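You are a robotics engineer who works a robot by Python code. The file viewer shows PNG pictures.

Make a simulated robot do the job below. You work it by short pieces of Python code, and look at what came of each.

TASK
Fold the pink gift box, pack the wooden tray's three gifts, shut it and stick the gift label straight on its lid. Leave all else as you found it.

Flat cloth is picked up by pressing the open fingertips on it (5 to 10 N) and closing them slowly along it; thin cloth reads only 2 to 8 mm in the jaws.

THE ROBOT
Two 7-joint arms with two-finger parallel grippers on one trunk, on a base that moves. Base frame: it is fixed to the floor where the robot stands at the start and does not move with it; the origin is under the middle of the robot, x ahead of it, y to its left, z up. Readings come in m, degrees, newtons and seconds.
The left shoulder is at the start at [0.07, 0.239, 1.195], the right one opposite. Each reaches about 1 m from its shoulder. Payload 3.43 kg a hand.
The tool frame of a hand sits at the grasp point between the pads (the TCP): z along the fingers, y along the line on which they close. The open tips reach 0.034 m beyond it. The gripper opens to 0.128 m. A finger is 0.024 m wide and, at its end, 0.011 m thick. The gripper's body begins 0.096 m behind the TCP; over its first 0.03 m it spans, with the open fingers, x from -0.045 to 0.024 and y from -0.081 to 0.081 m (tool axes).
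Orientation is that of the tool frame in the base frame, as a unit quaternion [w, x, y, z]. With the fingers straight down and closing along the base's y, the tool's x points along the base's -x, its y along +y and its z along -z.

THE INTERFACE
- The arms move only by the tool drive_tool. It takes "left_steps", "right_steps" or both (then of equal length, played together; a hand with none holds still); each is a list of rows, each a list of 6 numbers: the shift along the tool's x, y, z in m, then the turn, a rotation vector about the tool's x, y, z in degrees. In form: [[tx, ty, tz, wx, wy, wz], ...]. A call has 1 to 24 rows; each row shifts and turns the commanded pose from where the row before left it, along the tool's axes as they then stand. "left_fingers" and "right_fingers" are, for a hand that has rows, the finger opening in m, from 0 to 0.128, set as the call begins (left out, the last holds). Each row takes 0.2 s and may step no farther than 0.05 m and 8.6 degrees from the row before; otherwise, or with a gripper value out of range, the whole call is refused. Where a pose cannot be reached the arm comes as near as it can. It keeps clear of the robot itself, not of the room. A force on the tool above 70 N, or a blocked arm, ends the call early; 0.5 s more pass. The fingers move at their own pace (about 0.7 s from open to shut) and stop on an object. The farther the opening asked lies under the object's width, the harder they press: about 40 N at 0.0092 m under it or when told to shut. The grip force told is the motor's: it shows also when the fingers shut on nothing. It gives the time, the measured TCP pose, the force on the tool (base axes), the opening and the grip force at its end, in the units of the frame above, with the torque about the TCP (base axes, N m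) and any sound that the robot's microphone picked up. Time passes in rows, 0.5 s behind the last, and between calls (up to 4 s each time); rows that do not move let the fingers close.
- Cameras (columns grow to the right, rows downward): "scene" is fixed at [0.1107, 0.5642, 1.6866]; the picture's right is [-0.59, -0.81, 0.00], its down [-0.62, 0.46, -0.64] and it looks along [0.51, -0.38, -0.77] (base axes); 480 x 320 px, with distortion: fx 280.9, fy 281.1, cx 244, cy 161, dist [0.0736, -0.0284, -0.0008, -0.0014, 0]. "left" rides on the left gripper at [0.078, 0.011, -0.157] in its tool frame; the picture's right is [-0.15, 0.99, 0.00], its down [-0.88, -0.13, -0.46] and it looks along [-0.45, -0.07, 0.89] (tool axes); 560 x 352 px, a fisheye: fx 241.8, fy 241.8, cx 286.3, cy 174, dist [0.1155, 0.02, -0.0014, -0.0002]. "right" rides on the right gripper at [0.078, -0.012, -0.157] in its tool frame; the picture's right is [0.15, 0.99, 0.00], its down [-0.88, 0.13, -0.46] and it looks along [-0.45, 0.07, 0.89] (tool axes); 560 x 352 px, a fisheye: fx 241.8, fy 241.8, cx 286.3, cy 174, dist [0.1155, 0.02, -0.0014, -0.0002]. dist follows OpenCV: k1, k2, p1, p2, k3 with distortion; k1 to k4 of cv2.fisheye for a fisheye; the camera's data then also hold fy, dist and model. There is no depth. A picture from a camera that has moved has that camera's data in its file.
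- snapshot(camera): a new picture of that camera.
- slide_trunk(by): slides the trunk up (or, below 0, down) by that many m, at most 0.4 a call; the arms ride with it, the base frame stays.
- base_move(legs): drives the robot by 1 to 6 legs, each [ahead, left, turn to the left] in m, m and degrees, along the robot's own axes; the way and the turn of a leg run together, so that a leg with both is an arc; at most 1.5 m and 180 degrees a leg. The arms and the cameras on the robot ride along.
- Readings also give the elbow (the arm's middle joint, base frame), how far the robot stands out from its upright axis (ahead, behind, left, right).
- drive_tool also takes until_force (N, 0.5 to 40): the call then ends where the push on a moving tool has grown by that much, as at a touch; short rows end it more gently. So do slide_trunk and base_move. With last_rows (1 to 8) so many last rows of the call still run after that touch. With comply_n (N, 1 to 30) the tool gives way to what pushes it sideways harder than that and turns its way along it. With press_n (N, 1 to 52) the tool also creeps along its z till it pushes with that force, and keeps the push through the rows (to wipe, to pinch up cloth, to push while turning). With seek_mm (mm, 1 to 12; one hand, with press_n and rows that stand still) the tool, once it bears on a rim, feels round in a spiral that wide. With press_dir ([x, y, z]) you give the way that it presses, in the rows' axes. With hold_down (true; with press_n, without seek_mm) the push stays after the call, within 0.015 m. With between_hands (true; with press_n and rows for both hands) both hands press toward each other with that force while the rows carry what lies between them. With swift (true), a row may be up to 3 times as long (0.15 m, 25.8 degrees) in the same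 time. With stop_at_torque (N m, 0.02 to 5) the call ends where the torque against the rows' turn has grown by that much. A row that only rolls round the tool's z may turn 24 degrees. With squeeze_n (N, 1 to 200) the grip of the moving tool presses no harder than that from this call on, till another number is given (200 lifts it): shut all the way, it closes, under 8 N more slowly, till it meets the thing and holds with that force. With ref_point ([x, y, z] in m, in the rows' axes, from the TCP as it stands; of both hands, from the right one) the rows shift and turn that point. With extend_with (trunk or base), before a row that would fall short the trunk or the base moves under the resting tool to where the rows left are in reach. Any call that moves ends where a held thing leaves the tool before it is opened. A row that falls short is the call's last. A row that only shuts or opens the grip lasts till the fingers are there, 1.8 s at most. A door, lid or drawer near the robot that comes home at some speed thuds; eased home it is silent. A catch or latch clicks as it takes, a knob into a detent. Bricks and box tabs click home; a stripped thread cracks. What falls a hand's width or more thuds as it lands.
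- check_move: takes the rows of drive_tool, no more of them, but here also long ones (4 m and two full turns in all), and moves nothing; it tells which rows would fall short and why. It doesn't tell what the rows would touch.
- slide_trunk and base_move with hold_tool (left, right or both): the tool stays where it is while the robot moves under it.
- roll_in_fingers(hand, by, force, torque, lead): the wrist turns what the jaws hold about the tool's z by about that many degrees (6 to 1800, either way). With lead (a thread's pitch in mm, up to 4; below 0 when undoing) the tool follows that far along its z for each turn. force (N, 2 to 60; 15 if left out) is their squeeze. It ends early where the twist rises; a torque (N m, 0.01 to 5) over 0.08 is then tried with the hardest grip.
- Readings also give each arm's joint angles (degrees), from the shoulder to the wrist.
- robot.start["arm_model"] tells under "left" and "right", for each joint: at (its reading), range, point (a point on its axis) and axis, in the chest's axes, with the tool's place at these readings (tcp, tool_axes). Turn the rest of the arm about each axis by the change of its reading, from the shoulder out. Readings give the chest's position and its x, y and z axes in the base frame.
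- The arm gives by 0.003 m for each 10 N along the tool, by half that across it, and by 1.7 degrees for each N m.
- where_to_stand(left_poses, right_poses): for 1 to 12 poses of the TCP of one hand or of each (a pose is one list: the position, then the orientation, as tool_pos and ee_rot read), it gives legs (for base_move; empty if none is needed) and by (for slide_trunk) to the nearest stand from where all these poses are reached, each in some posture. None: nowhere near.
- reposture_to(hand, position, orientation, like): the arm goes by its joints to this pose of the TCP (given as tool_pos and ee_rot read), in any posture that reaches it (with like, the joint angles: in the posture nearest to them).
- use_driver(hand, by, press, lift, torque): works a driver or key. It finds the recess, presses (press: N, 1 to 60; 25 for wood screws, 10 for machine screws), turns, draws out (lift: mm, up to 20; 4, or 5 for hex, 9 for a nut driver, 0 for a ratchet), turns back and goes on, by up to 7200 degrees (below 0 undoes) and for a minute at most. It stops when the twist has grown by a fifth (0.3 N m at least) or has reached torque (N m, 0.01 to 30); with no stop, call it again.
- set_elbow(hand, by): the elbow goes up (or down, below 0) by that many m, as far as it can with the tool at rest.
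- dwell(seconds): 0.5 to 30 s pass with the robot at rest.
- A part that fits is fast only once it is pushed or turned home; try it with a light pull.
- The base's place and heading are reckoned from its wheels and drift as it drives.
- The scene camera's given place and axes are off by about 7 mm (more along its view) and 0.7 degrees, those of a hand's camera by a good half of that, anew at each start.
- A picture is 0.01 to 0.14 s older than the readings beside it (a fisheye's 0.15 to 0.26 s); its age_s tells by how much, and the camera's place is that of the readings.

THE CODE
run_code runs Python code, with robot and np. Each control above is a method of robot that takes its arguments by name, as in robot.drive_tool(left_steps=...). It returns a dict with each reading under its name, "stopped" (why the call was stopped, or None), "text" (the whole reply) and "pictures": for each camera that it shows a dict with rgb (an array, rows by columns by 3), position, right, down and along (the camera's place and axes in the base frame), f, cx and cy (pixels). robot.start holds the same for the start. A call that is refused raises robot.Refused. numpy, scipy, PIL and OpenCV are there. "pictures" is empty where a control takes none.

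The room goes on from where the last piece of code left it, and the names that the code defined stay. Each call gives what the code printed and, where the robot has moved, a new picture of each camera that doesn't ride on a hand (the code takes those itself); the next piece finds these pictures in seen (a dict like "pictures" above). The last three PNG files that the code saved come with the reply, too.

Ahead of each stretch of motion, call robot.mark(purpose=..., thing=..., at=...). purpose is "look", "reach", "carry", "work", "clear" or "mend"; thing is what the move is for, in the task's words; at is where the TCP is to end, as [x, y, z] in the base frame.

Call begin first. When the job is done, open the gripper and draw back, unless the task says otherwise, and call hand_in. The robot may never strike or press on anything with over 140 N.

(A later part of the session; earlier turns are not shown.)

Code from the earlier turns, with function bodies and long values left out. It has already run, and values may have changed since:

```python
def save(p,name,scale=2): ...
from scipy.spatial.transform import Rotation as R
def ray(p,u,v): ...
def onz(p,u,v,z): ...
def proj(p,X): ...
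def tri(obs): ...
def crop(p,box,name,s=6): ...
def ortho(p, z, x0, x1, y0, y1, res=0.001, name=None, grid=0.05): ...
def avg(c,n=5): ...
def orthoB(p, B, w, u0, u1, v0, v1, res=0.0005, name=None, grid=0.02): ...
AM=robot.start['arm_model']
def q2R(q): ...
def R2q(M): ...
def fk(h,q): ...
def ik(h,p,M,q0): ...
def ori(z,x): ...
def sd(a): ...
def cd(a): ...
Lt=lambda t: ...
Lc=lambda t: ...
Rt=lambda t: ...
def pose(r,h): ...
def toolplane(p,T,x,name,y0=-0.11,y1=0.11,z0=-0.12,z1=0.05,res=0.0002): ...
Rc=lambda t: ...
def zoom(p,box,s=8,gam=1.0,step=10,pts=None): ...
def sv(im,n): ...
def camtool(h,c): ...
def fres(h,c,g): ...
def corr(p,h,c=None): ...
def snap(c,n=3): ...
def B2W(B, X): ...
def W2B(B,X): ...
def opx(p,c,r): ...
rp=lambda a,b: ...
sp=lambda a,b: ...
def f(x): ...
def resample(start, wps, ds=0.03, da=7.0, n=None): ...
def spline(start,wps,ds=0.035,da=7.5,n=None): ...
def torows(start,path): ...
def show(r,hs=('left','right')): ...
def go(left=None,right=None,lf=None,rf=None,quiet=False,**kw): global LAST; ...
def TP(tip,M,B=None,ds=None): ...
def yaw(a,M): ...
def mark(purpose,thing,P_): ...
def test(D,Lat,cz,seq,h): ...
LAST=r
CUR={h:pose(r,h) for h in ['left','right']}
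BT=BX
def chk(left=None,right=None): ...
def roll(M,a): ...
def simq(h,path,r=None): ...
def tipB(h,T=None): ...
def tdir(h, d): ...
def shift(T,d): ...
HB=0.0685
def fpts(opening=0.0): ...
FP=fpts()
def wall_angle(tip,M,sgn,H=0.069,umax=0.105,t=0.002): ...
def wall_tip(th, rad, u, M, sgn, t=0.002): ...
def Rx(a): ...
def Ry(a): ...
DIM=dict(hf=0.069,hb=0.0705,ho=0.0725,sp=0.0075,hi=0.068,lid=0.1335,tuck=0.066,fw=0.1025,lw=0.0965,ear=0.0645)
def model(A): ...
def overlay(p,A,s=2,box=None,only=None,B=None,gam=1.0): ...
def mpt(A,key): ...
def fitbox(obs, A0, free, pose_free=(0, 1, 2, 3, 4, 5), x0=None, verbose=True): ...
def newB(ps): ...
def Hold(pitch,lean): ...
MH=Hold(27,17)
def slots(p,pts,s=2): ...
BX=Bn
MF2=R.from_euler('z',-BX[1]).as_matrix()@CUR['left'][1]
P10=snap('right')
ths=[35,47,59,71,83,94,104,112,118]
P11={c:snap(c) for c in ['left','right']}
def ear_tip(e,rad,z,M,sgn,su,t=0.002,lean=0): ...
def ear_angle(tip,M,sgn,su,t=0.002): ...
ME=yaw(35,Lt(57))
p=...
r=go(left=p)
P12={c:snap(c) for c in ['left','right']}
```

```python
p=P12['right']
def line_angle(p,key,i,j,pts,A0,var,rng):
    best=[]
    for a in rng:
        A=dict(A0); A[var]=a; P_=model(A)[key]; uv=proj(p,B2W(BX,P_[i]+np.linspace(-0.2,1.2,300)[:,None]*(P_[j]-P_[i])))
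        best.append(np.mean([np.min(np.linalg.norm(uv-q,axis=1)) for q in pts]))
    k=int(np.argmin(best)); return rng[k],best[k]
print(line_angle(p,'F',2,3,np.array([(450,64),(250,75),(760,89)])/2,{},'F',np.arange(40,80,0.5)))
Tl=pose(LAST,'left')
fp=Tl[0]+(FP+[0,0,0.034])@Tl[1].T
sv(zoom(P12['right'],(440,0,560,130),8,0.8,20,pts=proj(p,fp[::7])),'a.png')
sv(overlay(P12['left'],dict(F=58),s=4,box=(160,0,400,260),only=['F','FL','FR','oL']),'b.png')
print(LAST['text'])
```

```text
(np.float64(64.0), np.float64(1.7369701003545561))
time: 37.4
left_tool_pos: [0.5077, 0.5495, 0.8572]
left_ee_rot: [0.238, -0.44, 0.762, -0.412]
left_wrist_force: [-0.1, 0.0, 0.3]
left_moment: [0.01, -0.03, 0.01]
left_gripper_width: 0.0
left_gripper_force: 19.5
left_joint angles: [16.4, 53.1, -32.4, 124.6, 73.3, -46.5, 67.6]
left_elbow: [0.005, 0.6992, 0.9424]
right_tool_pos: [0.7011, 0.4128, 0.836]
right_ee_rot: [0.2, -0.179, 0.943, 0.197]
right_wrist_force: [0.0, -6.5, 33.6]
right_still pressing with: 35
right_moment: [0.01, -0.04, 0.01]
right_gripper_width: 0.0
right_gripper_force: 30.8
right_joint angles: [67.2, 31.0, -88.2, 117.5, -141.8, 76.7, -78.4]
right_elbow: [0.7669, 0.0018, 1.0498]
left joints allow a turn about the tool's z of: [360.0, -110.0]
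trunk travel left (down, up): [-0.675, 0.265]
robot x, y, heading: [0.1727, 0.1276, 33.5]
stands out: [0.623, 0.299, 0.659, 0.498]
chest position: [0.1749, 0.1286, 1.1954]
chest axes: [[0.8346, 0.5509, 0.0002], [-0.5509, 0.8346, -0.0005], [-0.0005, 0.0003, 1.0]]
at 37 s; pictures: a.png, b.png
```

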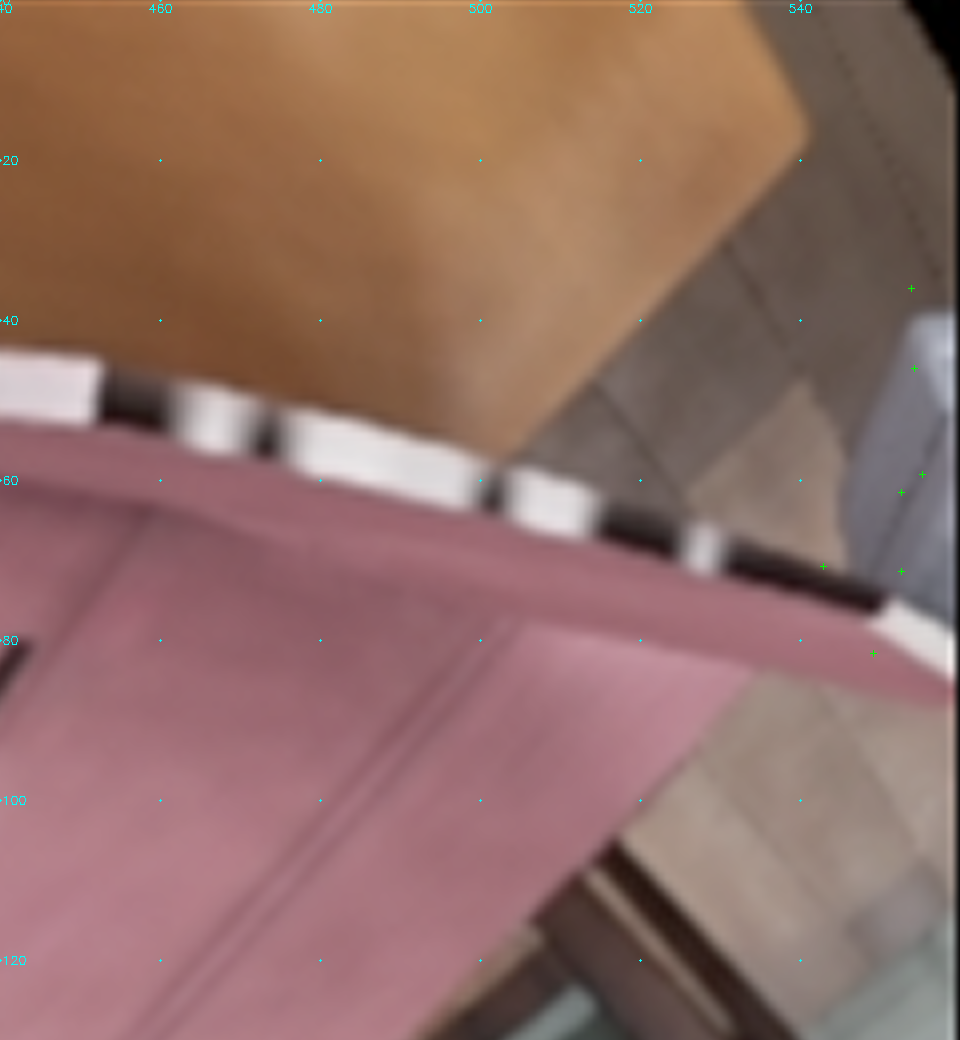

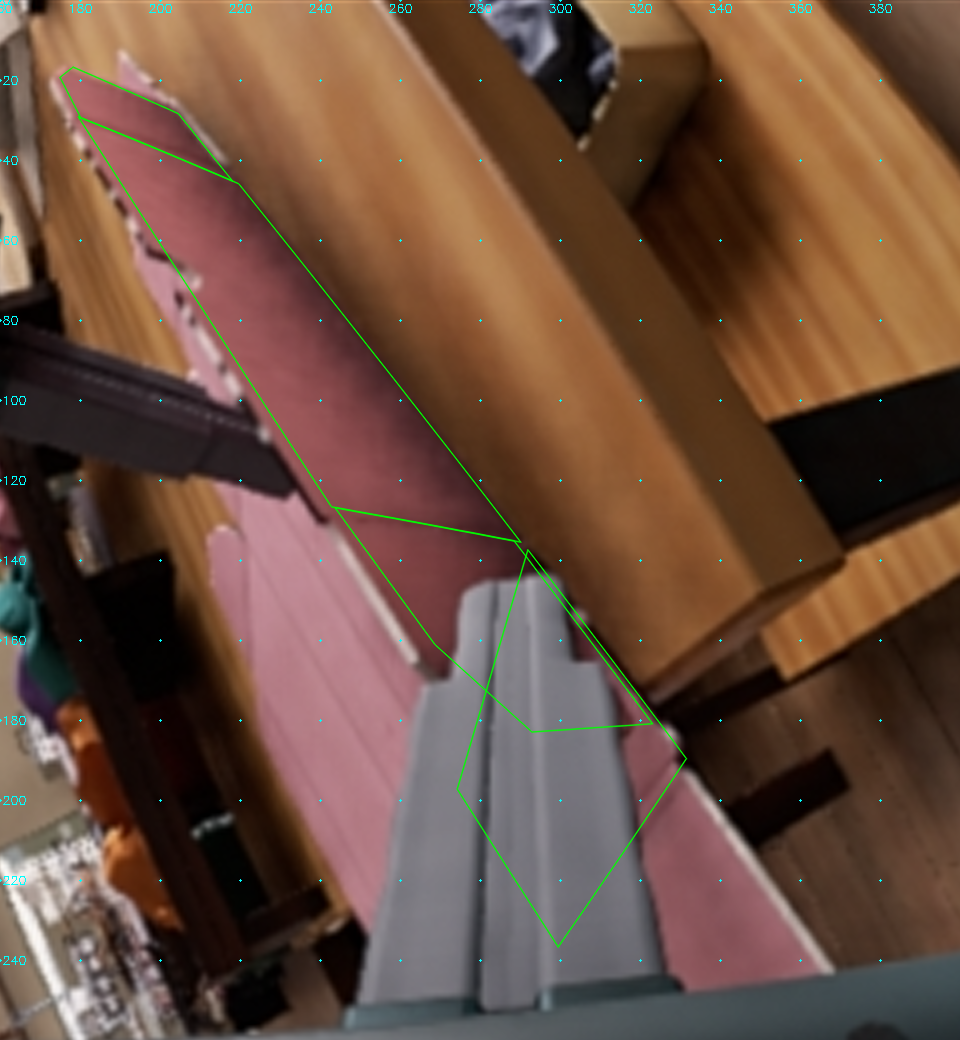

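```python
import datetime; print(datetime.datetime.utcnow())
print(np.round(roll(Lt(75),-90)-Lc(75),2).ravel())
def ML(yw,t,ro=0): return yaw(yw,roll(Lt(t),-ro))
def box_pts(x0,x1,y0,y1,z0,z1,d=0.008):
    g=lambda a,b:np.linspace(a,b,max(2,int(np.ceil((b-a)/d))+1))
    X=np.array(np.meshgrid(g(x0,x1),g(y0,y1),g(z0,z1))).reshape(3,-1).T
    m=(X[:,0]==x0)|(X[:,0]==x1)|(X[:,1]==y0)|(X[:,1]==y1)|(X[:,2]==z0)|(X[:,2]==z1); return X[m]
BODY=np.vstack([box_pts(-.045,.024,-.074,.074,-.125,-.096),box_pts(-.045,.032,-.07,.07,-.15,-.12),box_pts(-.045,.045,-.045,.045,-.28,-.15,0.012)])
CAMP={'left':box_pts(.06,.112,-.016,.038,-.195,-.143),'right':box_pts(.045,.10,-.038,.016,-.19,-.135)}
def handpts(h,T,opening=0,fingers=False):
    X=np.vstack([BODY,CAMP[h]]) if not fingers else fpts(opening)+[0,0,0.034]
    return W2B(BX,T[0]+X@T[1].T)
from matplotlib.path import Path as MPath
```

```text
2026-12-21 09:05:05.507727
[-0.  0.  0.  0.  0.  0.  0. -0.  0.]
Traceback (most recent call last):
  File "code33", line 14, in <module>
    from matplotlib.path import Path as MPath
ModuleNotFoundError: No module named 'matplotlib'
at 37 s; pictures: none, as the robot has not moved
```

```python
def pdist(X,P_):
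    n=np.cross(P_[1]-P_[0],P_[2]-P_[1]); n/=np.linalg.norm(n); h=(X-P_[0])@n
    ins=np.ones(len(X),bool); dm=np.full(len(X),9.)
    for a,b in zip(P_,np.roll(P_,-1,0)):
        e=b-a; ins&=(np.cross(e,X-a)@n>=-1e-9); t=np.clip((X-a)@e/(e@e),0,1); dm=np.minimum(dm,np.linalg.norm(X-a-t[:,None]*e,axis=1))
    return np.where(ins,np.abs(h),dm)
def tabledist(X):
    Y=W2B(BT,B2W(BX,X))-[-0.092,0.214,-0.003]; Y=Y@R.from_euler('z',-23.7,degrees=True).as_matrix()
    d=np.stack([-Y[:,0],Y[:,1],Y[:,2]],1); return np.where((d<0).all(1),d.max(1),np.linalg.norm(np.maximum(d,0),axis=1))
def clear(h,T,A,opening=0,other=None,oo=0):
    out=''
    for nm,fg in (('body',False),('fing',True)):
        X=handpts(h,T,opening,fg); ds={n:pdist(X,P_).min() for n,P_ in model(A).items()}; ds['table']=tabledist(X).min()
        k=sorted(ds,key=ds.get)[:3]; out+=nm+': '+' '.join('%s %d'%(n,ds[n]*1000) for n in k)+' | '
    if other is not None:
        from scipy.spatial import cKDTree
        oh='left' if h=='right' else 'right'
        a=np.vstack([handpts(h,T),handpts(h,T,opening,True)]); b=np.vstack([handpts(oh,other),handpts(oh,other,oo,True)])
        out+='hands %d'%(cKDTree(a).query(b)[0].min()*1000)
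    return out
MK=ML(28,77,25)
pa=spline(CUR['left'],[TP([-0.098,0.20,0.06],ML(28,60,5)),TP([0.05,0.205,0.075],ML(25,66,15)),TP([0.165,0.195,0.035],MK),TP([0.185,0.175,-0.02],MK),TP([0.21,0.125,-0.032],MK),TP([0.222,0.097,-0.033],MK)],ds=0.035)
A=dict(F=62)
for p in pa: print(np.round(tipB('left',p),3),clear('left',p,A))
chk(pa); simq('left',pa)
```

```text
[-0.103  0.182  0.052] body: iL 125 FL 147 table 160 | fing: FL 18 table 47 iL 51 | 
[-0.095  0.204  0.061] body: iL 135 FL 166 table 179 | fing: FL 36 iL 55 oL 65 | 
[-0.071  0.214  0.066] body: iL 132 FL 167 table 181 | fing: FL 46 iL 55 oL 68 | 
[-0.034  0.213  0.07 ] body: iL 118 FL 161 oL 176 | fing: iL 58 FL 64 oL 70 | 
[0.008 0.209 0.073] body: iL 101 FL 156 oL 162 | fing: iL 61 oL 71 FL 94 | 
[0.047 0.205 0.075] body: iL 94 oL 156 FL 158 | fing: iL 62 oL 71 BL 80 | 
[0.082 0.204 0.072] body: iL 85 oL 148 FL 161 | fing: iL 63 oL 68 BL 73 | 
[0.119 0.203 0.062] body: iL 70 oL 137 FL 155 | fing: BL 63 iL 67 oL 68 | 
[0.15  0.199 0.046] body: iL 52 oL 124 BL 139 | fing: BL 50 iL 66 wL 70 | 
[0.17  0.192 0.026] body: iL 36 oL 111 BL 123 | fing: BL 44 wL 47 iL 61 | 
[ 0.18   0.181 -0.01 ] body: iL 33 oL 102 BL 113 | fing: wL 26 BL 44 iL 51 | 
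[ 0.193  0.162 -0.026] body: iL 22 oL 82 BL 94 | fing: wL 11 BL 50 iL 55 | 
[ 0.208  0.129 -0.032] body: iL 1 oL 49 BL 61 | fing: wL 8 lid 31 table 39 | 
[ 0.222  0.097 -0.033] body: iL 4 oL 23 BL 34 | fing: wL 0 table 12 lid 16 | 
left hand would fall short: row 14 (row 14: the arm is stretched; short by 0.01 m and 0.0 degrees; the last pose is in reach with the trunk moved by -0.15 m; with extend_with the robot looks for a place from which the rows are in reach)
2 [ 20.  53. -25. 109. 102. -55.  46.] 0.0 elb [-0.5   0.53  0.15]
5 [ 36.  40. -30.  86. 105. -63.  43.] 0.0 elb [-0.39  0.47  0.14]
8 [ 44.  26. -28.  56. 110. -67.  31.] 0.0 elb [-0.31  0.39  0.13]
11 [ 53.  14. -26.  21. 112. -71.  10.] 0.0 elb [-0.23  0.31  0.16]
13 [ 58.   6. -30.  10. 115. -67.   5.] 5.3 elb [-0.2   0.26  0.19]
at 37 s; pictures: scene
```

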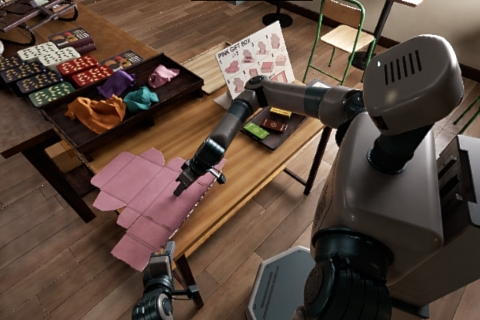

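```python
def lid_tip(th,rad,u,M,umax=0.145,t=0.003):
    d=np.array([cd(th),0,sd(th)]); n=np.array([-sd(th),0,cd(th)])
    C=FP@M.T; C=C[C[:,1]+u<umax]
    return np.array([HB,u,0])+d*rad-n*(np.max(C@n)+t)
MK=ML(25,68,8)
pa=spline(CUR['left'],[TP([-0.09,0.20,0.06],ML(28,58,2)),TP([0.05,0.20,0.07],ML(25,62,5)),TP([0.15,0.195,0.025],MK),TP([0.168,0.165,-0.027],MK),TP([0.183,0.125,-0.041],MK),TP([0.193,0.101,-0.041],MK)],ds=0.04)
arc=[(8,0.125,0.099,ML(25,68,8)),(16,0.125,0.092,ML(23,68,8)),(26,0.125,0.082,ML(19,69,6)),(38,0.123,0.074,ML(13,70,4)),(50,0.12,0.07,ML(7,71,2)),(62,0.117,0.07,ML(2,72,0)),(74,0.113,0.07,ML(-3,73,0)),(84,0.11,0.07,ML(-6,73,0))]
pb=[TP(lid_tip(th,r_,u,M),M) for th,r_,u,M in arc]
A=dict(F=62)
for p in pa[-7:]: print(np.round(tipB('left',p),3),clear('left',p,A))
for a,p in zip(arc,pb): print(a[0],np.round(tipB('left',p),3),clear('left',p,dict(F=62,B=a[0]),other=CUR['right']),clear('right',CUR['right'],dict(F=62,B=a[0]))[:40])
chk(pa+pb); simq('left',pa+pb)
```

```text
[0.071 0.2   0.068] body: iL 92 oL 156 FL 159 | fing: iL 58 oL 62 BL 68 | 
[0.109 0.201 0.054] body: iL 80 oL 149 FL 154 | fing: iL 54 BL 55 oL 56 | 
[0.141 0.198 0.034] body: iL 66 oL 138 BL 149 | fing: BL 38 iL 57 oL 65 | 
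[0.158 0.187 0.007] body: iL 48 oL 119 BL 130 | fing: BL 29 wL 43 iL 52 | 
[ 0.167  0.167 -0.025] body: iL 28 oL 94 BL 101 | fing: wL 23 BL 31 iL 43 | 
[ 0.179  0.136 -0.04 ] body: iL 3 oL 63 BL 67 | fing: wL 20 BL 29 table 37 | 
[ 0.193  0.101 -0.041] body: iL 0 oL 29 BL 33 | fing: wL 2 table 7 lid 25 | 
8 [ 0.199  0.099 -0.031] body: iL 8 oL 31 BL 33 | fing: wL 3 table 7 lid 29 | hands 200 body: FR 39 F 43 oR 80 | fing: table -1 
16 [ 0.204  0.092 -0.018] body: iL 22 BL 32 oL 38 | fing: table 2 wL 2 lid 28 | hands 199 body: FR 39 F 43 oR 80 | fing: table -1 
26 [0.206 0.082 0.003] body: wL 37 BL 37 iL 39 | fing: table -1 wL 0 lid 24 | hands 195 body: FR 39 F 43 oR 80 | fing: table -1 
38 [0.2   0.074 0.032] body: wL 28 BL 47 iL 62 | fing: wL 0 lid 21 table 23 | hands 186 body: FR 39 F 43 oR 80 | fing: table -1 
50 [0.182 0.07  0.062] body: wL 23 BL 54 lid 76 | fing: wL 0 lid 17 B 51 | hands 173 body: FR 39 F 43 oR 80 | fing: table -1 
62 [0.155 0.07  0.087] body: wL 24 BL 58 lid 76 | fing: wL 0 lid 14 B 43 | hands 161 body: FR 39 F 43 oR 80 | fing: table -1 
74 [0.121 0.07  0.103] body: wL 26 BL 57 lid 77 | fing: wL 2 lid 6 B 32 | hands 139 body: FR 39 F 43 oR 80 | fing: table -1 
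84 [0.096 0.07  0.108] body: wL 27 BL 56 lid 78 | fing: lid 3 wL 5 B 28 | hands 117 body: FR 39 F 43 oR 80 | fing: table -1 
every row is in reach
2 [ 24.  52. -28. 107.  99. -57.  44.] 0.0 elb [-0.48  0.52  0.15]
5 [ 39.  38. -32.  82. 101. -65.  35.] 0.0 elb [-0.36  0.46  0.14]
8 [ 47.  24. -31.  49. 105. -69.  15.] 0.0 elb [-0.28  0.38  0.14]
11 [ 51.  12. -32.  34. 103. -65.   6.] 0.0 elb [-0.24  0.3   0.15]
14 [ 61.   7. -32.  16. 104. -73.  -4.] 0.0 elb [-0.19  0.27  0.21]
17 [ 65.   9. -34.  21. 106. -90.  -8.] 0.0 elb [-0.18  0.28  0.24]
19 [ 58.  14. -34.  42. 109. -95.   2.] 0.0 elb [-0.21  0.32  0.2 ]
at 37 s; pictures: scene
```

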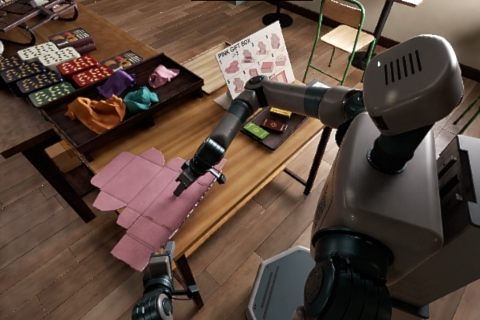

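```python
def wdist(h,T,r=None):
    r=r or LAST; c=np.array(r['chest position']); A_=np.array(r['chest axes']).T
    return np.linalg.norm(T[0]-0.236*T[1][:,2]-(c+A_@np.array(AM[h]['point'][1])))
Pl=model({})
for yw in (15,20,25):
  for t in (58,63,68):
    for ro in (0,15,30):
        M=ML(yw,t,ro); tp=lid_tip(0,0.118,0.104,M); T=TP(tp,M); X=handpts('left',T)
        print(yw,t,ro,np.round(tp,3),'rail %d cam %d reach %.3f table %d'%(pdist(X[:len(BODY)],Pl['iL']).min()*1000,pdist(X[len(BODY):],Pl['iL']).min()*1000,wdist('left',T),tabledist(handpts('left',T,0,True)).min()*1000))
```

```text
15 58 0 [ 0.186  0.104 -0.051] rail 36 cam 11 reach 0.773 table 8
15 58 15 [ 0.186  0.104 -0.053] rail 31 cam 26 reach 0.774 table 8
15 58 30 [ 0.186  0.104 -0.054] rail 18 cam 40 reach 0.774 table 9
15 63 0 [ 0.186  0.104 -0.044] rail 36 cam 2 reach 0.778 table 9
15 63 15 [ 0.186  0.104 -0.047] rail 26 cam 18 reach 0.779 table 9
15 63 30 [ 0.186  0.104 -0.048] rail 19 cam 32 reach 0.780 table 10
15 68 0 [ 0.186  0.104 -0.039] rail 36 cam 1 reach 0.785 table 9
15 68 15 [ 0.186  0.104 -0.042] rail 26 cam 8 reach 0.786 table 10
15 68 30 [ 0.186  0.104 -0.042] rail 22 cam 24 reach 0.786 table 11
20 58 0 [ 0.186  0.104 -0.052] rail 21 cam 9 reach 0.755 table 7
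20 58 15 [ 0.186  0.104 -0.054] rail 17 cam 22 reach 0.756 table 8
20 58 30 [ 0.186  0.104 -0.055] rail 4 cam 36 reach 0.757 table 9
20 63 0 [ 0.186  0.104 -0.047] rail 20 cam 0 reach 0.760 table 8
20 63 15 [ 0.186  0.104 -0.048] rail 13 cam 13 reach 0.761 table 9
20 63 30 [ 0.186  0.104 -0.049] rail 5 cam 29 reach 0.761 table 10
20 68 0 [ 0.186  0.104 -0.04 ] rail 19 cam 0 reach 0.765 table 9
20 68 15 [ 0.186  0.104 -0.043] rail 10 cam 4 reach 0.766 table 10
20 68 30 [ 0.186  0.104 -0.043] rail 10 cam 20 reach 0.767 table 11
25 58 0 [ 0.186  0.104 -0.055] rail 8 cam 7 reach 0.738 table 7
25 58 15 [ 0.186  0.104 -0.055] rail 3 cam 20 reach 0.739 table 8
25 58 30 [ 0.186  0.104 -0.055] rail 0 cam 36 reach 0.739 table 9
25 63 0 [ 0.186  0.104 -0.048] rail 6 cam 1 reach 0.742 table 7
25 63 15 [ 0.186  0.104 -0.049] rail 6 cam 12 reach 0.742 table 9
25 63 30 [ 0.186  0.104 -0.049] rail 1 cam 29 reach 0.742 table 10
25 68 0 [ 0.186  0.104 -0.041] rail 6 cam 0 reach 0.747 table 8
25 68 15 [ 0.186  0.104 -0.044] rail 2 cam 3 reach 0.748 table 9
25 68 30 [ 0.186  0.104 -0.044] rail 2 cam 19 reach 0.748 table 10
at 37 s; pictures: none, as the robot has not moved
```

```python
MK=ML(20,61,11)
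pa=spline(CUR['left'],[TP([-0.09,0.20,0.06],ML(28,58,2)),TP([0.05,0.20,0.065],ML(23,59,6)),TP([0.145,0.195,0.022],MK),TP([0.166,0.168,-0.028],MK),TP([0.179,0.13,-0.049],MK),TP([0.187,0.106,-0.050],MK)],ds=0.04)
arc=[(8,0.118,0.105,ML(20,62,10)),(17,0.117,0.105,ML(20,64,9)),(27,0.115,0.102,ML(19,67,7)),(38,0.112,0.09,ML(15,70,4)),(50,0.108,0.078,ML(9,72,2)),(62,0.104,0.07,ML(3,73,0)),(73,0.10,0.068,ML(-2,73,0)),(82,0.10,0.068,ML(-5,73,0))]
pb=[TP(lid_tip(th,r_,u,M),M) for th,r_,u,M in arc]
for p in pa[-6:]: print(np.round(tipB('left',p),3),clear('left',p,A),round(wdist('left',p),3))
for a,p in zip(arc,pb): print(a[0],np.round(tipB('left',p),3),clear('left',p,dict(F=62,B=a[0])),round(wdist('left',p),3))
chk(pa+pb)
```

```text
[0.103 0.201 0.051] body: iL 90 oL 156 FL 164 | fing: iL 48 oL 51 BL 54 |  0.668
[0.135 0.198 0.031] body: iL 77 oL 146 BL 156 | fing: BL 38 iL 57 oL 59 |  0.706
[0.154 0.188 0.006] body: iL 58 oL 127 BL 137 | fing: BL 27 wL 43 iL 59 |  0.73
[ 0.165  0.17  -0.026] body: iL 39 oL 102 BL 107 | fing: wL 26 BL 32 iL 55 |  0.746
[ 0.176  0.141 -0.047] body: iL 23 BL 72 oL 76 | fing: wL 26 BL 32 table 41 |  0.756
[ 0.187  0.106 -0.05 ] body: iL 13 BL 39 oL 45 | fing: wL 6 table 10 BL 28 |  0.759
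8 [ 0.192  0.105 -0.034] body: iL 26 BL 43 oL 53 | fing: wL 3 table 11 BL 32 |  0.759
17 [ 0.195  0.105 -0.015] body: iL 31 BL 47 wL 61 | fing: wL 2 table 12 lid 32 |  0.757
27 [0.194 0.102 0.007] body: iL 36 BL 50 wL 58 | fing: wL 1 table 15 lid 30 |  0.755
38 [0.188 0.09  0.029] body: wL 45 iL 48 BL 49 | fing: wL 0 table 22 lid 27 |  0.76
50 [0.173 0.078 0.053] body: wL 30 BL 49 iL 60 | fing: wL 0 lid 21 BL 40 |  0.763
62 [0.149 0.07  0.075] body: wL 22 BL 50 iL 67 | fing: wL 0 lid 14 B 35 |  0.76
73 [0.121 0.068 0.089] body: wL 20 BL 50 iL 66 | fing: wL 2 lid 7 B 22 |  0.749
82 [0.099 0.068 0.097] body: wL 21 BL 51 iL 67 | fing: lid 3 wL 3 B 18 |  0.739
every row is in reach
at 37 s; pictures: scene
```

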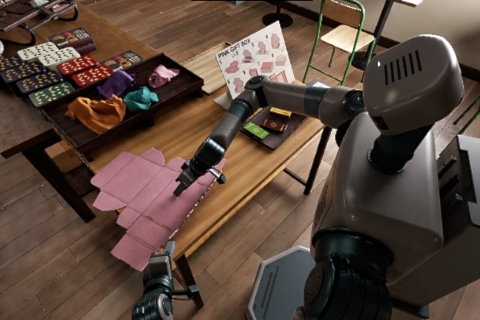

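```python
mark('reach','back wall of the pink gift box',pa[-1])
r=go(left=pa)
P13={c:snap(c) for c in ['left','right']}
print(line_angle(P13['right'],'F',2,3,np.array([(450,64),(250,75),(760,89)])/2,{},'F',np.arange(40,80,0.5)))
sv(overlay(P13['left'],dict(F=60)),'l.png'); sv(overlay(P13['right'],dict(F=60)),'r.png')
```

```text
t 40.8 stopped: None
left tip(v,u,w) [188.1 106.3 -52.5] z [ 0.3  -0.82 -0.49] F [-1.3 -0.2 -0.8] M [ 0.    0.01 -0.04] w 0.0 19.6 q [ 54.  12. -37.  32.  99. -68.  11.] err [ 1.2  0.2 -2.3] 0.4
  | right_still pressing with: 35
  | left joints allow a turn about the tool's z of: [180.0, -160.0]
(np.float64(63.5), np.float64(1.4248058958356298))
at 41 s; pictures: scene, l.png, r.png
```

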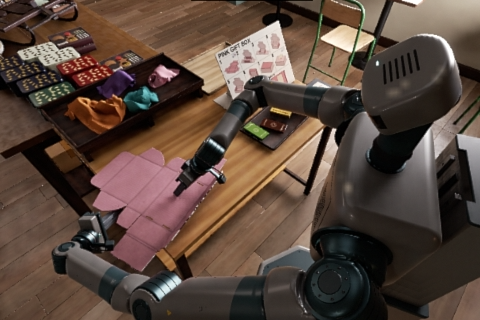

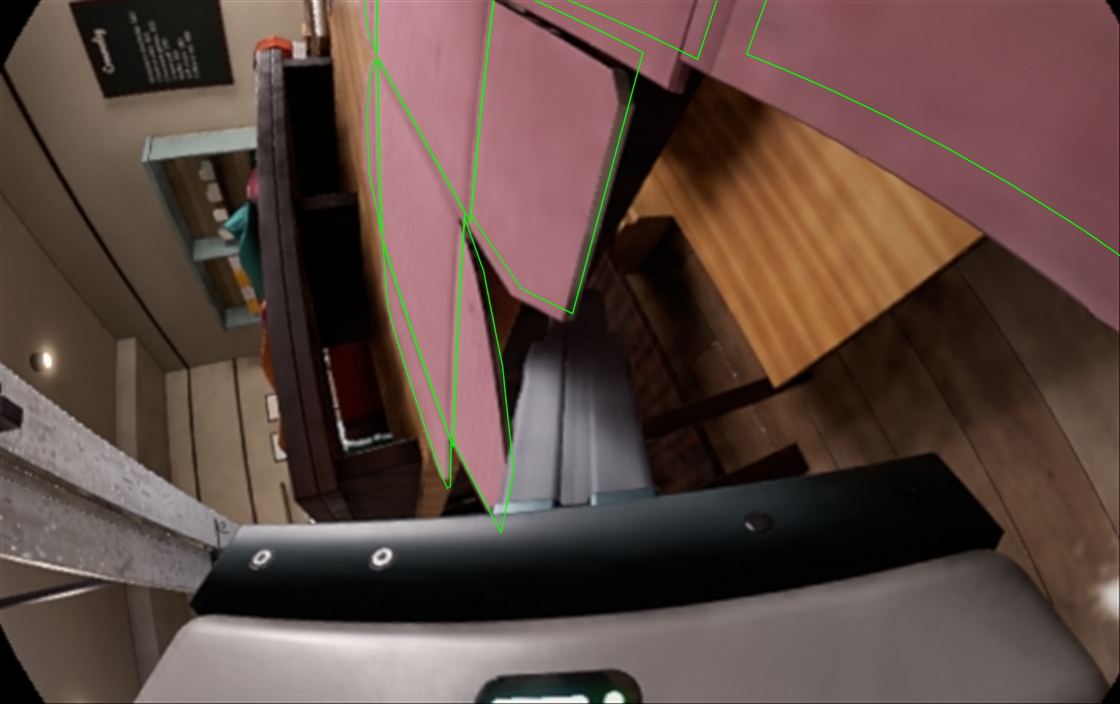

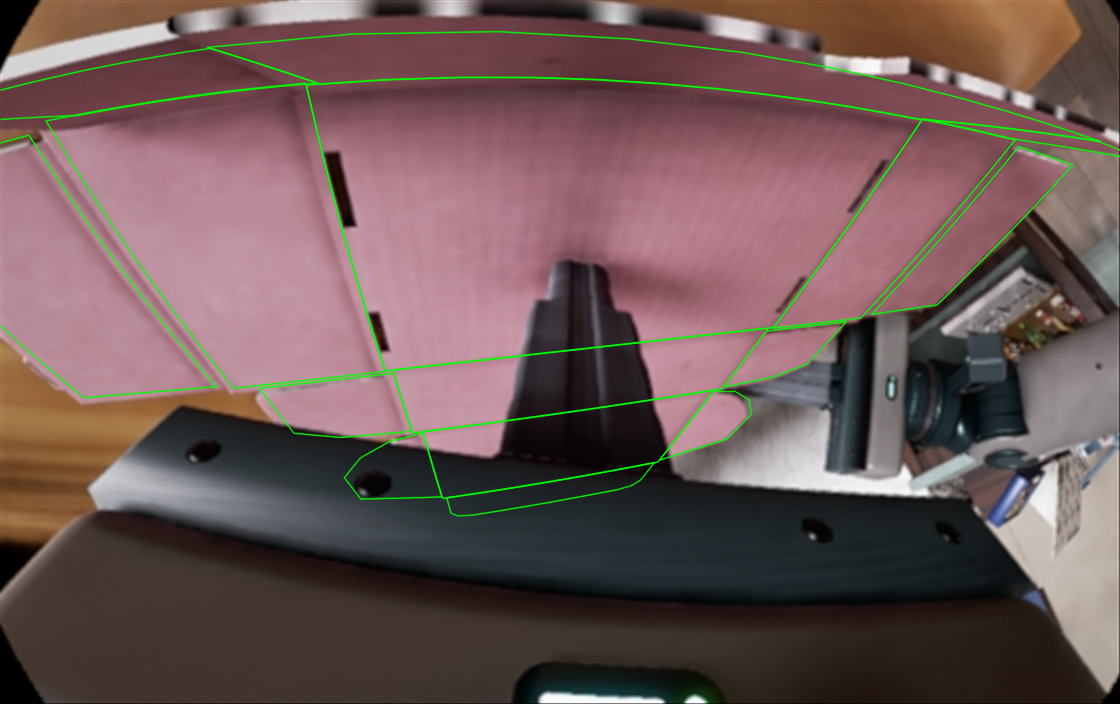

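```python
mark('work','back wall of the pink gift box',pb[-1])
r=go(left=pb+[pb[-1]]*2)
P14={c:snap(c) for c in ['left','right']}
sv(overlay(P14['left'],dict(F=58,B=82)),'l.png'); sv(overlay(P14['right'],dict(F=58,B=82)),'r.png')
```

```text
t 43.0 stopped: None
left tip(v,u,w) [100.9  68.8  94.9] z [-0.08 -0.95 -0.3 ] F [ 1.9  0.2 -1.5] M [-0.01  0.    0.09] w 0.0 19.5 q [ 56.  15. -34.  45. 109. -93.   3.] err [ 2.   0.8 -1.6] 0.7
  | left_mean force: [0.39, 0.6, -1.11]
  | right_mean force: [-0.98, -5.52, 33.48]
  | right_still pressing with: 35
  | left joints allow a turn about the tool's z of: [170.0, -170.0]
at 43 s; pictures: scene, l.png, r.png
```

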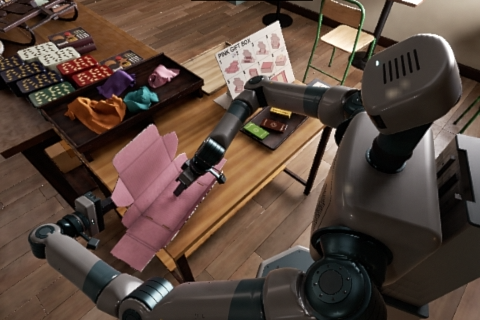

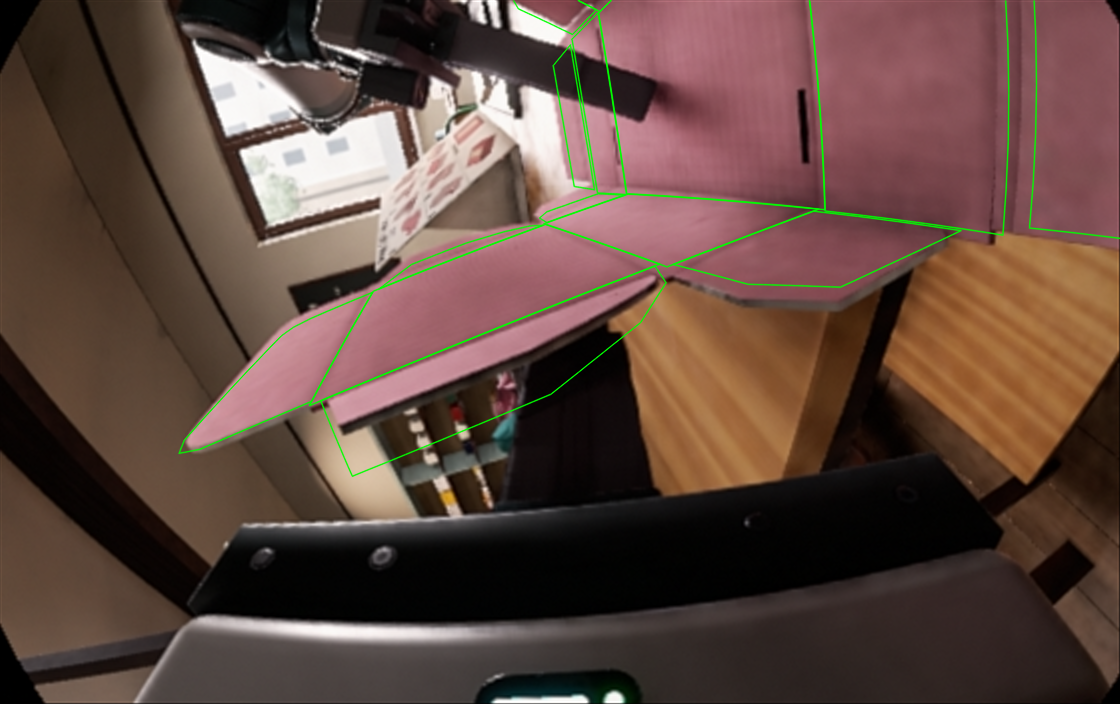

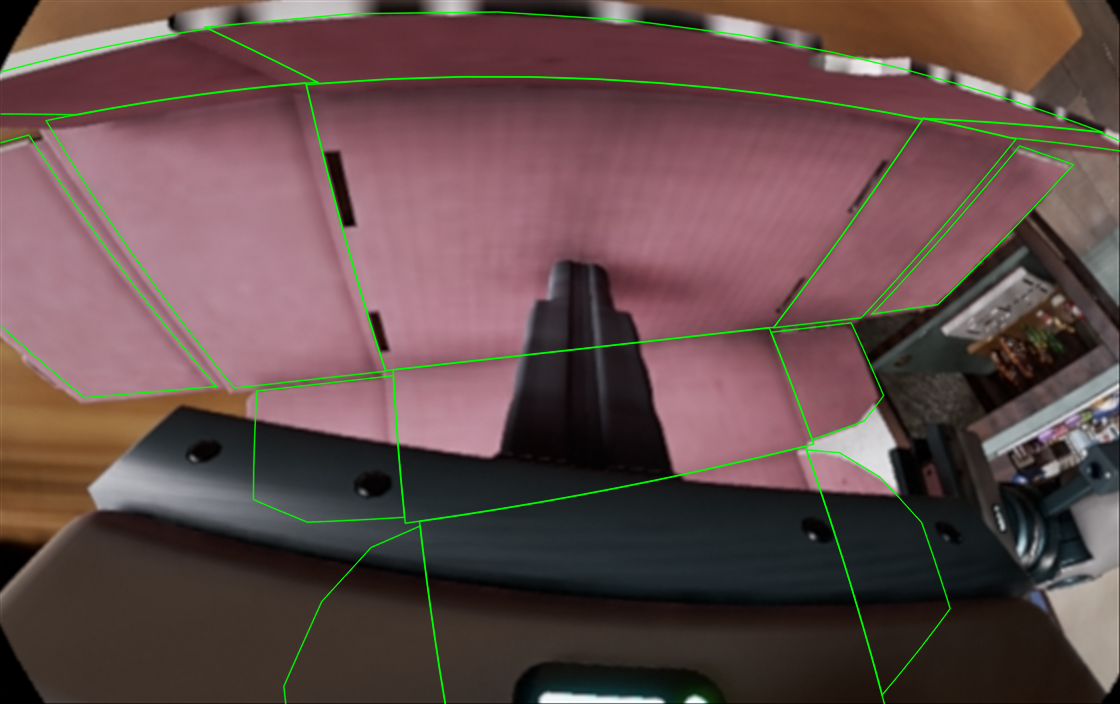

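```python
p=P14['left']
ps,A=fitbox([(p,('wL',4),338/2,420/2),(p,('lid',2),313/2,405/2),(p,('B',2),668/2,267/2),(p,('B',1),815/2,210/2),(p,('BL',2),835/2,299/2),(p,(.0505,.101,0),806/2,162/2),(p,(.0225,.101,0),801/2,90/2)],dict(B=81,wL=25),['B','wL','lid','BL'],pose_free=(0,1,2))
back=[TP(lid_tip(th,r_,0.068,M,umax=0.11),M) for th,r_,M in [(72,0.096,ML(-3,73)),(60,0.092,ML(0,73)),(49,0.09,ML(3,73)),(43,0.09,ML(4,73))]]
Tr=CUR['right']
hop=spline(Tr,[TP([0.012,-0.04,0.035],MH),TP([0.006,-0.13,0.045],MH),TP([0.002,-0.213,0.033],MH),TP([0.0,-0.224,0.018],MH)],ds=0.04)
for p in hop: print(np.round(tipB('right',p),3),clear('right',p,dict(F=58,B=45)))
arc2=[(55,0.082,0.065,ML(1,72)),(68,0.072,0.06,ML(-3,71)),(82,0.064,0.056,ML(-7,69)),(96,0.059,0.052,ML(-9,66)),(110,0.057,0.05,ML(-7,61)),(124,0.056,0.05,ML(-4,56)),(137,0.056,0.05,ML(-1,51)),(148,0.056,0.05,ML(0,47)),(157,0.056,0.05,ML(0,45)),(163,0.056,0.05,ML(0,45))]
pc=[TP(lid_tip(th,r_,u,M,umax=0.11),M) for th,r_,u,M in arc2]
for a,p in zip(arc2,pc): print(a[0],np.round(tipB('left',p),3),clear('left',p,dict(F=58,B=a[0],wL=20)),clear('right',hop[-1],dict(F=58,B=a[0]))[:36])
chk(back+pc,[Tr]*3+hop); simq('right',hop); simq('left',back+pc)
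```

```text
pose [-0.1 -4.1 -1.5  0.   0.   0. ] {'B': 80.7, 'wL': 12.8, 'lid': 1.2, 'BL': -3.2} res [-0.7  0.3  2.5 -0.7 -0.9  0.4 -0.5 -1.4 -0.4  0.   1.7  0.2  1.7  0.3]
[ 0.012 -0.042  0.036] body: FR 68 F 75 oR 114 | fing: base 27 table 30 B 59 | 
[ 0.009 -0.076  0.042] body: FR 79 F 88 oR 120 | fing: base 33 table 36 oR 39 | 
[ 0.007 -0.118  0.045] body: FR 92 F 101 iR 123 | fing: oR 36 table 39 base 41 | 
[ 0.005 -0.158  0.044] body: FR 102 F 111 iR 123 | fing: oR 35 table 38 iR 40 | 
[ 0.004 -0.197  0.038] body: FR 107 F 118 table 119 | fing: iR 29 table 32 oR 36 | 
[-0.    -0.224  0.018] body: FR 96 table 99 iR 114 | fing: iR 9 table 12 oR 37 | 
55 [0.142 0.065 0.049] body: wL 11 BL 38 iL 52 | fing: wL 6 lid 7 B 20 |  body: FR 96 table 99 iR 114 | fing: 
68 [0.118 0.06  0.057] body: wL 4 BL 35 iL 47 | fing: lid 4 wL 4 B 11 |  body: FR 96 table 99 iR 114 | fing: 
82 [0.094 0.056 0.061] body: wL 8 BL 33 iL 44 | fing: lid 2 B 3 wL 5 |  body: FR 96 table 99 iR 114 | fing: 
96 [0.077 0.052 0.06 ] body: BL 32 wL 32 iL 47 | fing: B 2 lid 3 BL 11 |  body: wR 77 FR 96 table 99 | fing: i
110 [0.065 0.05  0.059] body: BL 34 wL 50 iL 57 | fing: B 2 lid 8 BL 14 |  body: wR 44 FR 96 lid 99 | fing: iR 
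124 [0.052 0.05  0.056] body: BL 41 wL 52 iL 67 | fing: B 3 lid 10 wL 16 |  body: wR 35 lid 92 FR 96 | fing: iR 
137 [0.039 0.05  0.051] body: BL 49 wL 63 iL 75 | fing: B 2 lid 10 wL 20 |  body: wR 37 lid 87 tuck 90 | fing: i
148 [0.03  0.05  0.043] body: BL 57 wL 72 iL 77 | fing: B 3 lid 8 wL 25 |  body: wR 52 lid 96 FR 96 | fing: iR 
157 [0.023 0.05  0.036] body: BL 60 iL 75 oL 76 | fing: B 2 lid 7 base 27 |  body: wR 76 FR 96 table 99 | fing: i
163 [0.019 0.05  0.03 ] body: BL 60 iL 69 oL 71 | fing: B 2 lid 6 base 21 |  body: wR 94 FR 96 table 99 | fing: i
left hand would fall short: row 4 (row 4: the arm is stretched; short by 0.008 m and 1.0 degrees; another posture of the arm reaches the last pose; with extend_with the robot looks for a place from which the rows are in reach)
2 [  70.   44.  -86.  126. -135.   75.  -83.] 0.0 elb [-0.15 -0.53  0.28]
5 [  66.   60.  -87.  128. -136.   64.  -91.] 0.0 elb [-0.22 -0.61  0.3 ]
2 [ 66.   6. -35.  10. 107. -90. -17.] 1.4 elb [-0.17  0.26  0.24]
5 [ 59.  11. -36.  32. 107. -91.  -6.] 0.0 elb [-0.2   0.29  0.2 ]
8 [ 54.  18. -40.  59. 102. -89.  10.] 0.0 elb [-0.24  0.34  0.17]
11 [ 50.  25. -44.  82.  90. -82.  31.] 0.0 elb [-0.27  0.38  0.15]
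13 [ 49.  25. -45.  84.  88. -81.  32.] 0.0 elb [-0.28  0.38  0.15]
at 43 s; pictures: scene
```

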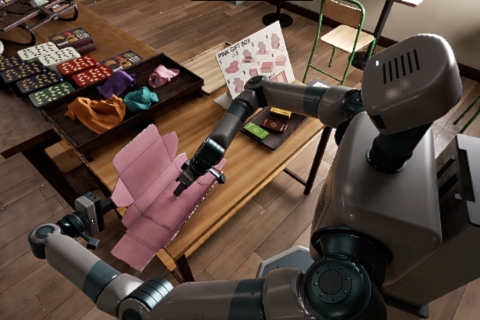

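```python
back=[TP(lid_tip(th,r_,0.072,M,umax=0.11),M) for th,r_,M in [(72,0.093,ML(0,73)),(60,0.087,ML(6,72)),(50,0.083,ML(11,72)),(45,0.082,ML(13,72))]]
hop=spline(Tr,[TP([0.012,-0.04,0.04],MH),TP([0.006,-0.13,0.05],MH),TP([0.002,-0.21,0.038],MH),TP([0.0,-0.221,0.022],MH)],ds=0.04)
for p in back: print(np.round(tipB('left',p),3),clear('left',p,dict(F=58,B=45,wL=13)),round(wdist('left',p),3))
pl=back; pr=[Tr]*3+hop
txt=robot.check_move(left_steps=torows(CUR['left'],pl))['text']; print(txt)
if 'every row' in txt:
    mark('reach','right flap of the pink gift box',pr[-1])
    r=go(pl,pr); CUR['right']=pose(r,'right')
    mark('work','pink gift box',TP([0,-0.222,0.005],MH))
    r=go(right=[CUR['right']]*5,press_n=38,press_dir=tdir('right',[0,0,-1]),hold_down=True)
    P15={c:snap(c) for c in ['left','right']}
    sv(overlay(P15['left'],dict(F=58,B=45)),'l.png'); sv(overlay(P15['right'],dict(F=58,B=45)),'r.png')
```

```text
[0.118 0.072 0.082] body: wL 38 BL 52 iL 57 | fing: wL 6 lid 7 B 21 |  0.739
[0.14  0.072 0.059] body: wL 32 BL 43 iL 46 | fing: wL 0 lid 0 B 8 |  0.74
[0.151 0.072 0.039] body: wL 27 iL 30 BL 33 | fing: wL 1 lid 3 BL 9 |  0.736
[0.154 0.072 0.03 ] body: iL 23 wL 25 BL 29 | fing: wL 1 lid 10 BL 12 |  0.735
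every row is in reach
t 46.0 stopped: None
left tip(v,u,w) [154.9  72.6  27.9] z [ 0.21 -0.93 -0.31] F [-0.5  0.2 -0.3] M [-0.02  0.02  0.01] w 0.0 18.9 q [ 51.  16. -34.  47. 106. -74.   4.] err [ 0.6  0.5 -2.1] 0.4
right tip(v,u,w) [  -0.8 -218.2    7.9] z [ 0.44  0.25 -0.86] F [-0.7  0.1  0.5] M [-0.    0.02  0.01] w 0.0 31.1 q [  65.   59.  -86.  129. -137.   65.  -90.] err [ -0.4   3.  -13.9] 0.8
  | left joints allow a turn about the tool's z of: [170.0, -170.0]
  | right joints allow a turn about the tool's z of: [330.0, -120.0]
t 47.3 stopped: None
right tip(v,u,w) [  -1.3 -219.3    5.2] z [ 0.46  0.26 -0.85] F [-3.6 -5.9 38.4] M [ 0.01 -0.1   0.01] w 0.0 31.1 q [  64.   59.  -86.  128. -139.   64.  -89.] err [-1.1 -1.2 -3. ] 1.2
  | left_mean force: [0.4, 0.63, -0.46]
  | right_mean force: [0.05, -3.55, 20.12]
  | right_still pressing with: 38
  | right joints allow a turn about the tool's z of: [330.0, -120.0]
at 47 s; pictures: scene, l.png, r.png
```

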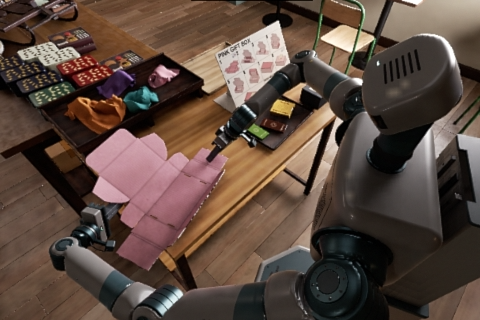

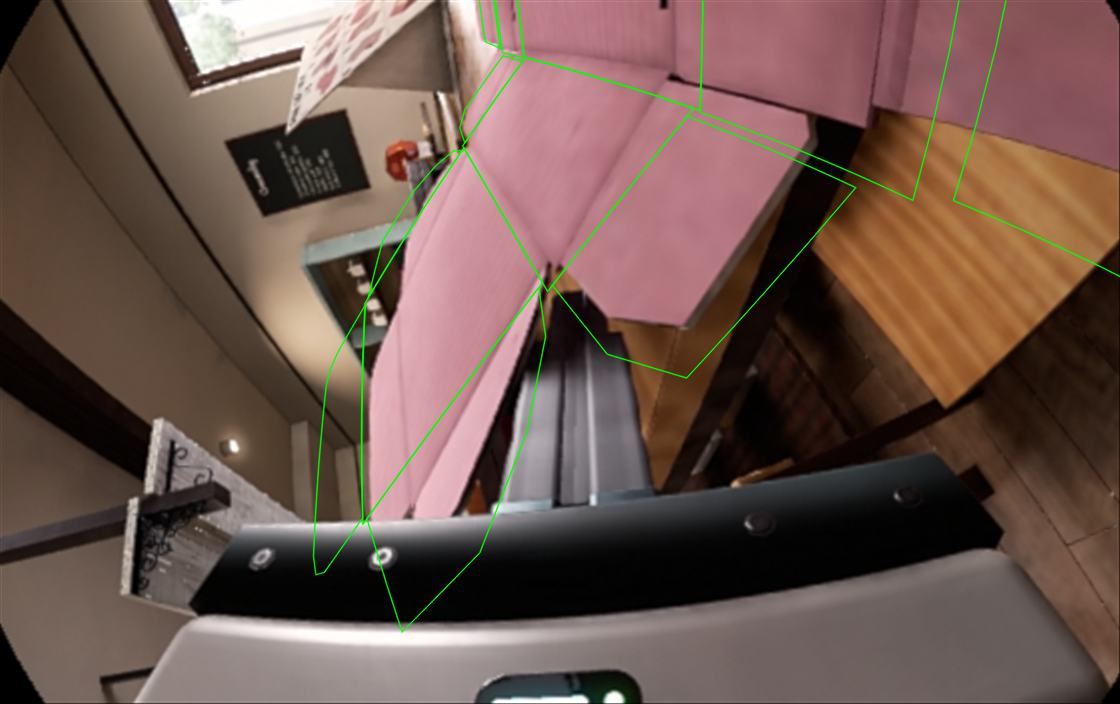

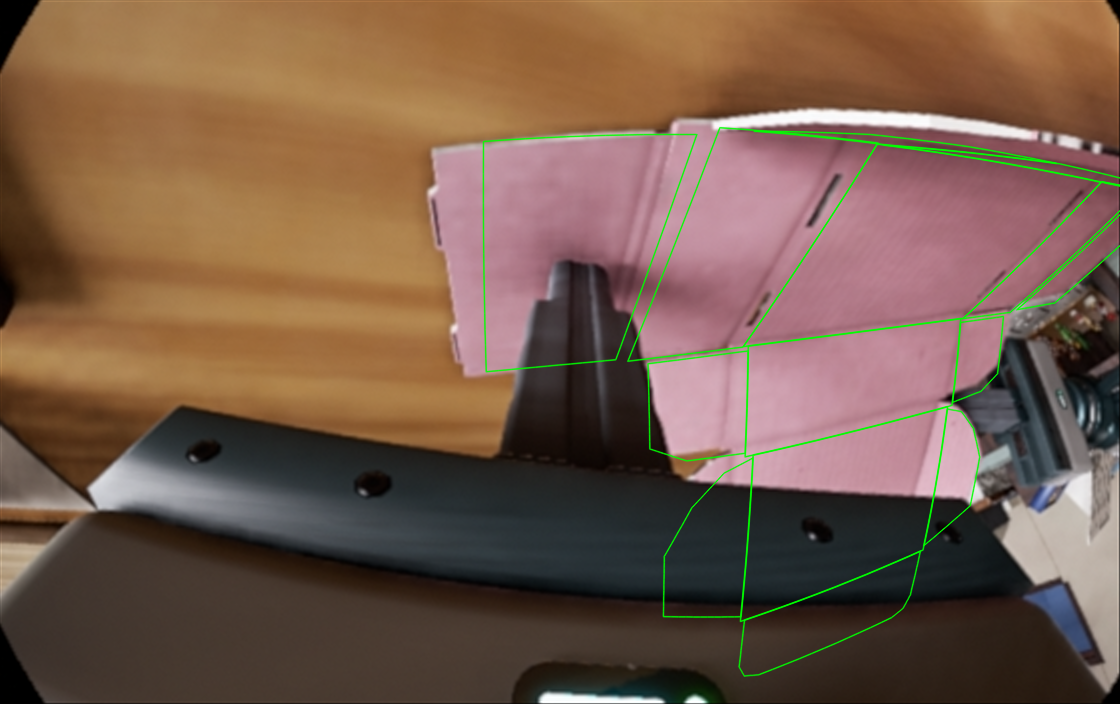

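```python
p=P15['right']; q=P15['left']
ob=slots(p,[(838,175),(810,227),(768,295),(750,325),(1082,192),(1050,226),(1004,272),(980,295)])+[(p,('iR',3),216,76),(p,('iR',2),232.5,188.5),(p,('B',3),725/2,451/2),
 (q,(.070,.1045,0),336,38.5),(q,('B',2),277.5,134),(q,('BL',1),404,58),(q,('BL',2),341.5,162.5),(q,('BL',3),306,159),(q,('oL',2),434,63.5)]
ps,A=fitbox(ob,dict(B=40,F=58),['B','BL'])
ps,A=fitbox(ob,dict(B=40,F=58),['B','BL'],pose_free=(0,1,5))
Bn=newB(ps); A['wL']=25
sv(overlay(q,A,B=Bn),'l.png'); sv(overlay(p,A,B=Bn),'r.png')
```

```text
pose [ -5.6 -12.9   1.5   0.5  -0.3   2. ] {'B': 35.1, 'BL': 0.1} res [ 0.8  0.2 -0.2  0.1  0.8 -0.4 -0.6  1.3 -0.9  0.3 -0.4  0.1 -0.4  0.8
 -1.4  2.2 -0.1 -0.4 -0.2 -0.2 -0.2 -0.1 -0.6  0.2  1.   0.7  3.6  0.1
 -1.3  0.4 -0.2 -0.4  0.2 -4.7]
pose [ -4.8 -13.2   0.    0.    0.    1.7] {'B': 36.9, 'BL': 2.1} res [ 0.5  0.1 -0.6 -0.1  0.1 -0.8 -1.4  0.8 -2.9 -0.  -2.4 -0.4 -2.4  0.1
 -3.4  1.5 -0.  -0.5 -0.9 -0.2 -0.3  0.1  3.   2.2  2.7  0.3  4.9  0.4
 -1.3 -1.4  0.3 -1.7  4.3 -0.4]
at 47 s; pictures: l.png, r.png
```

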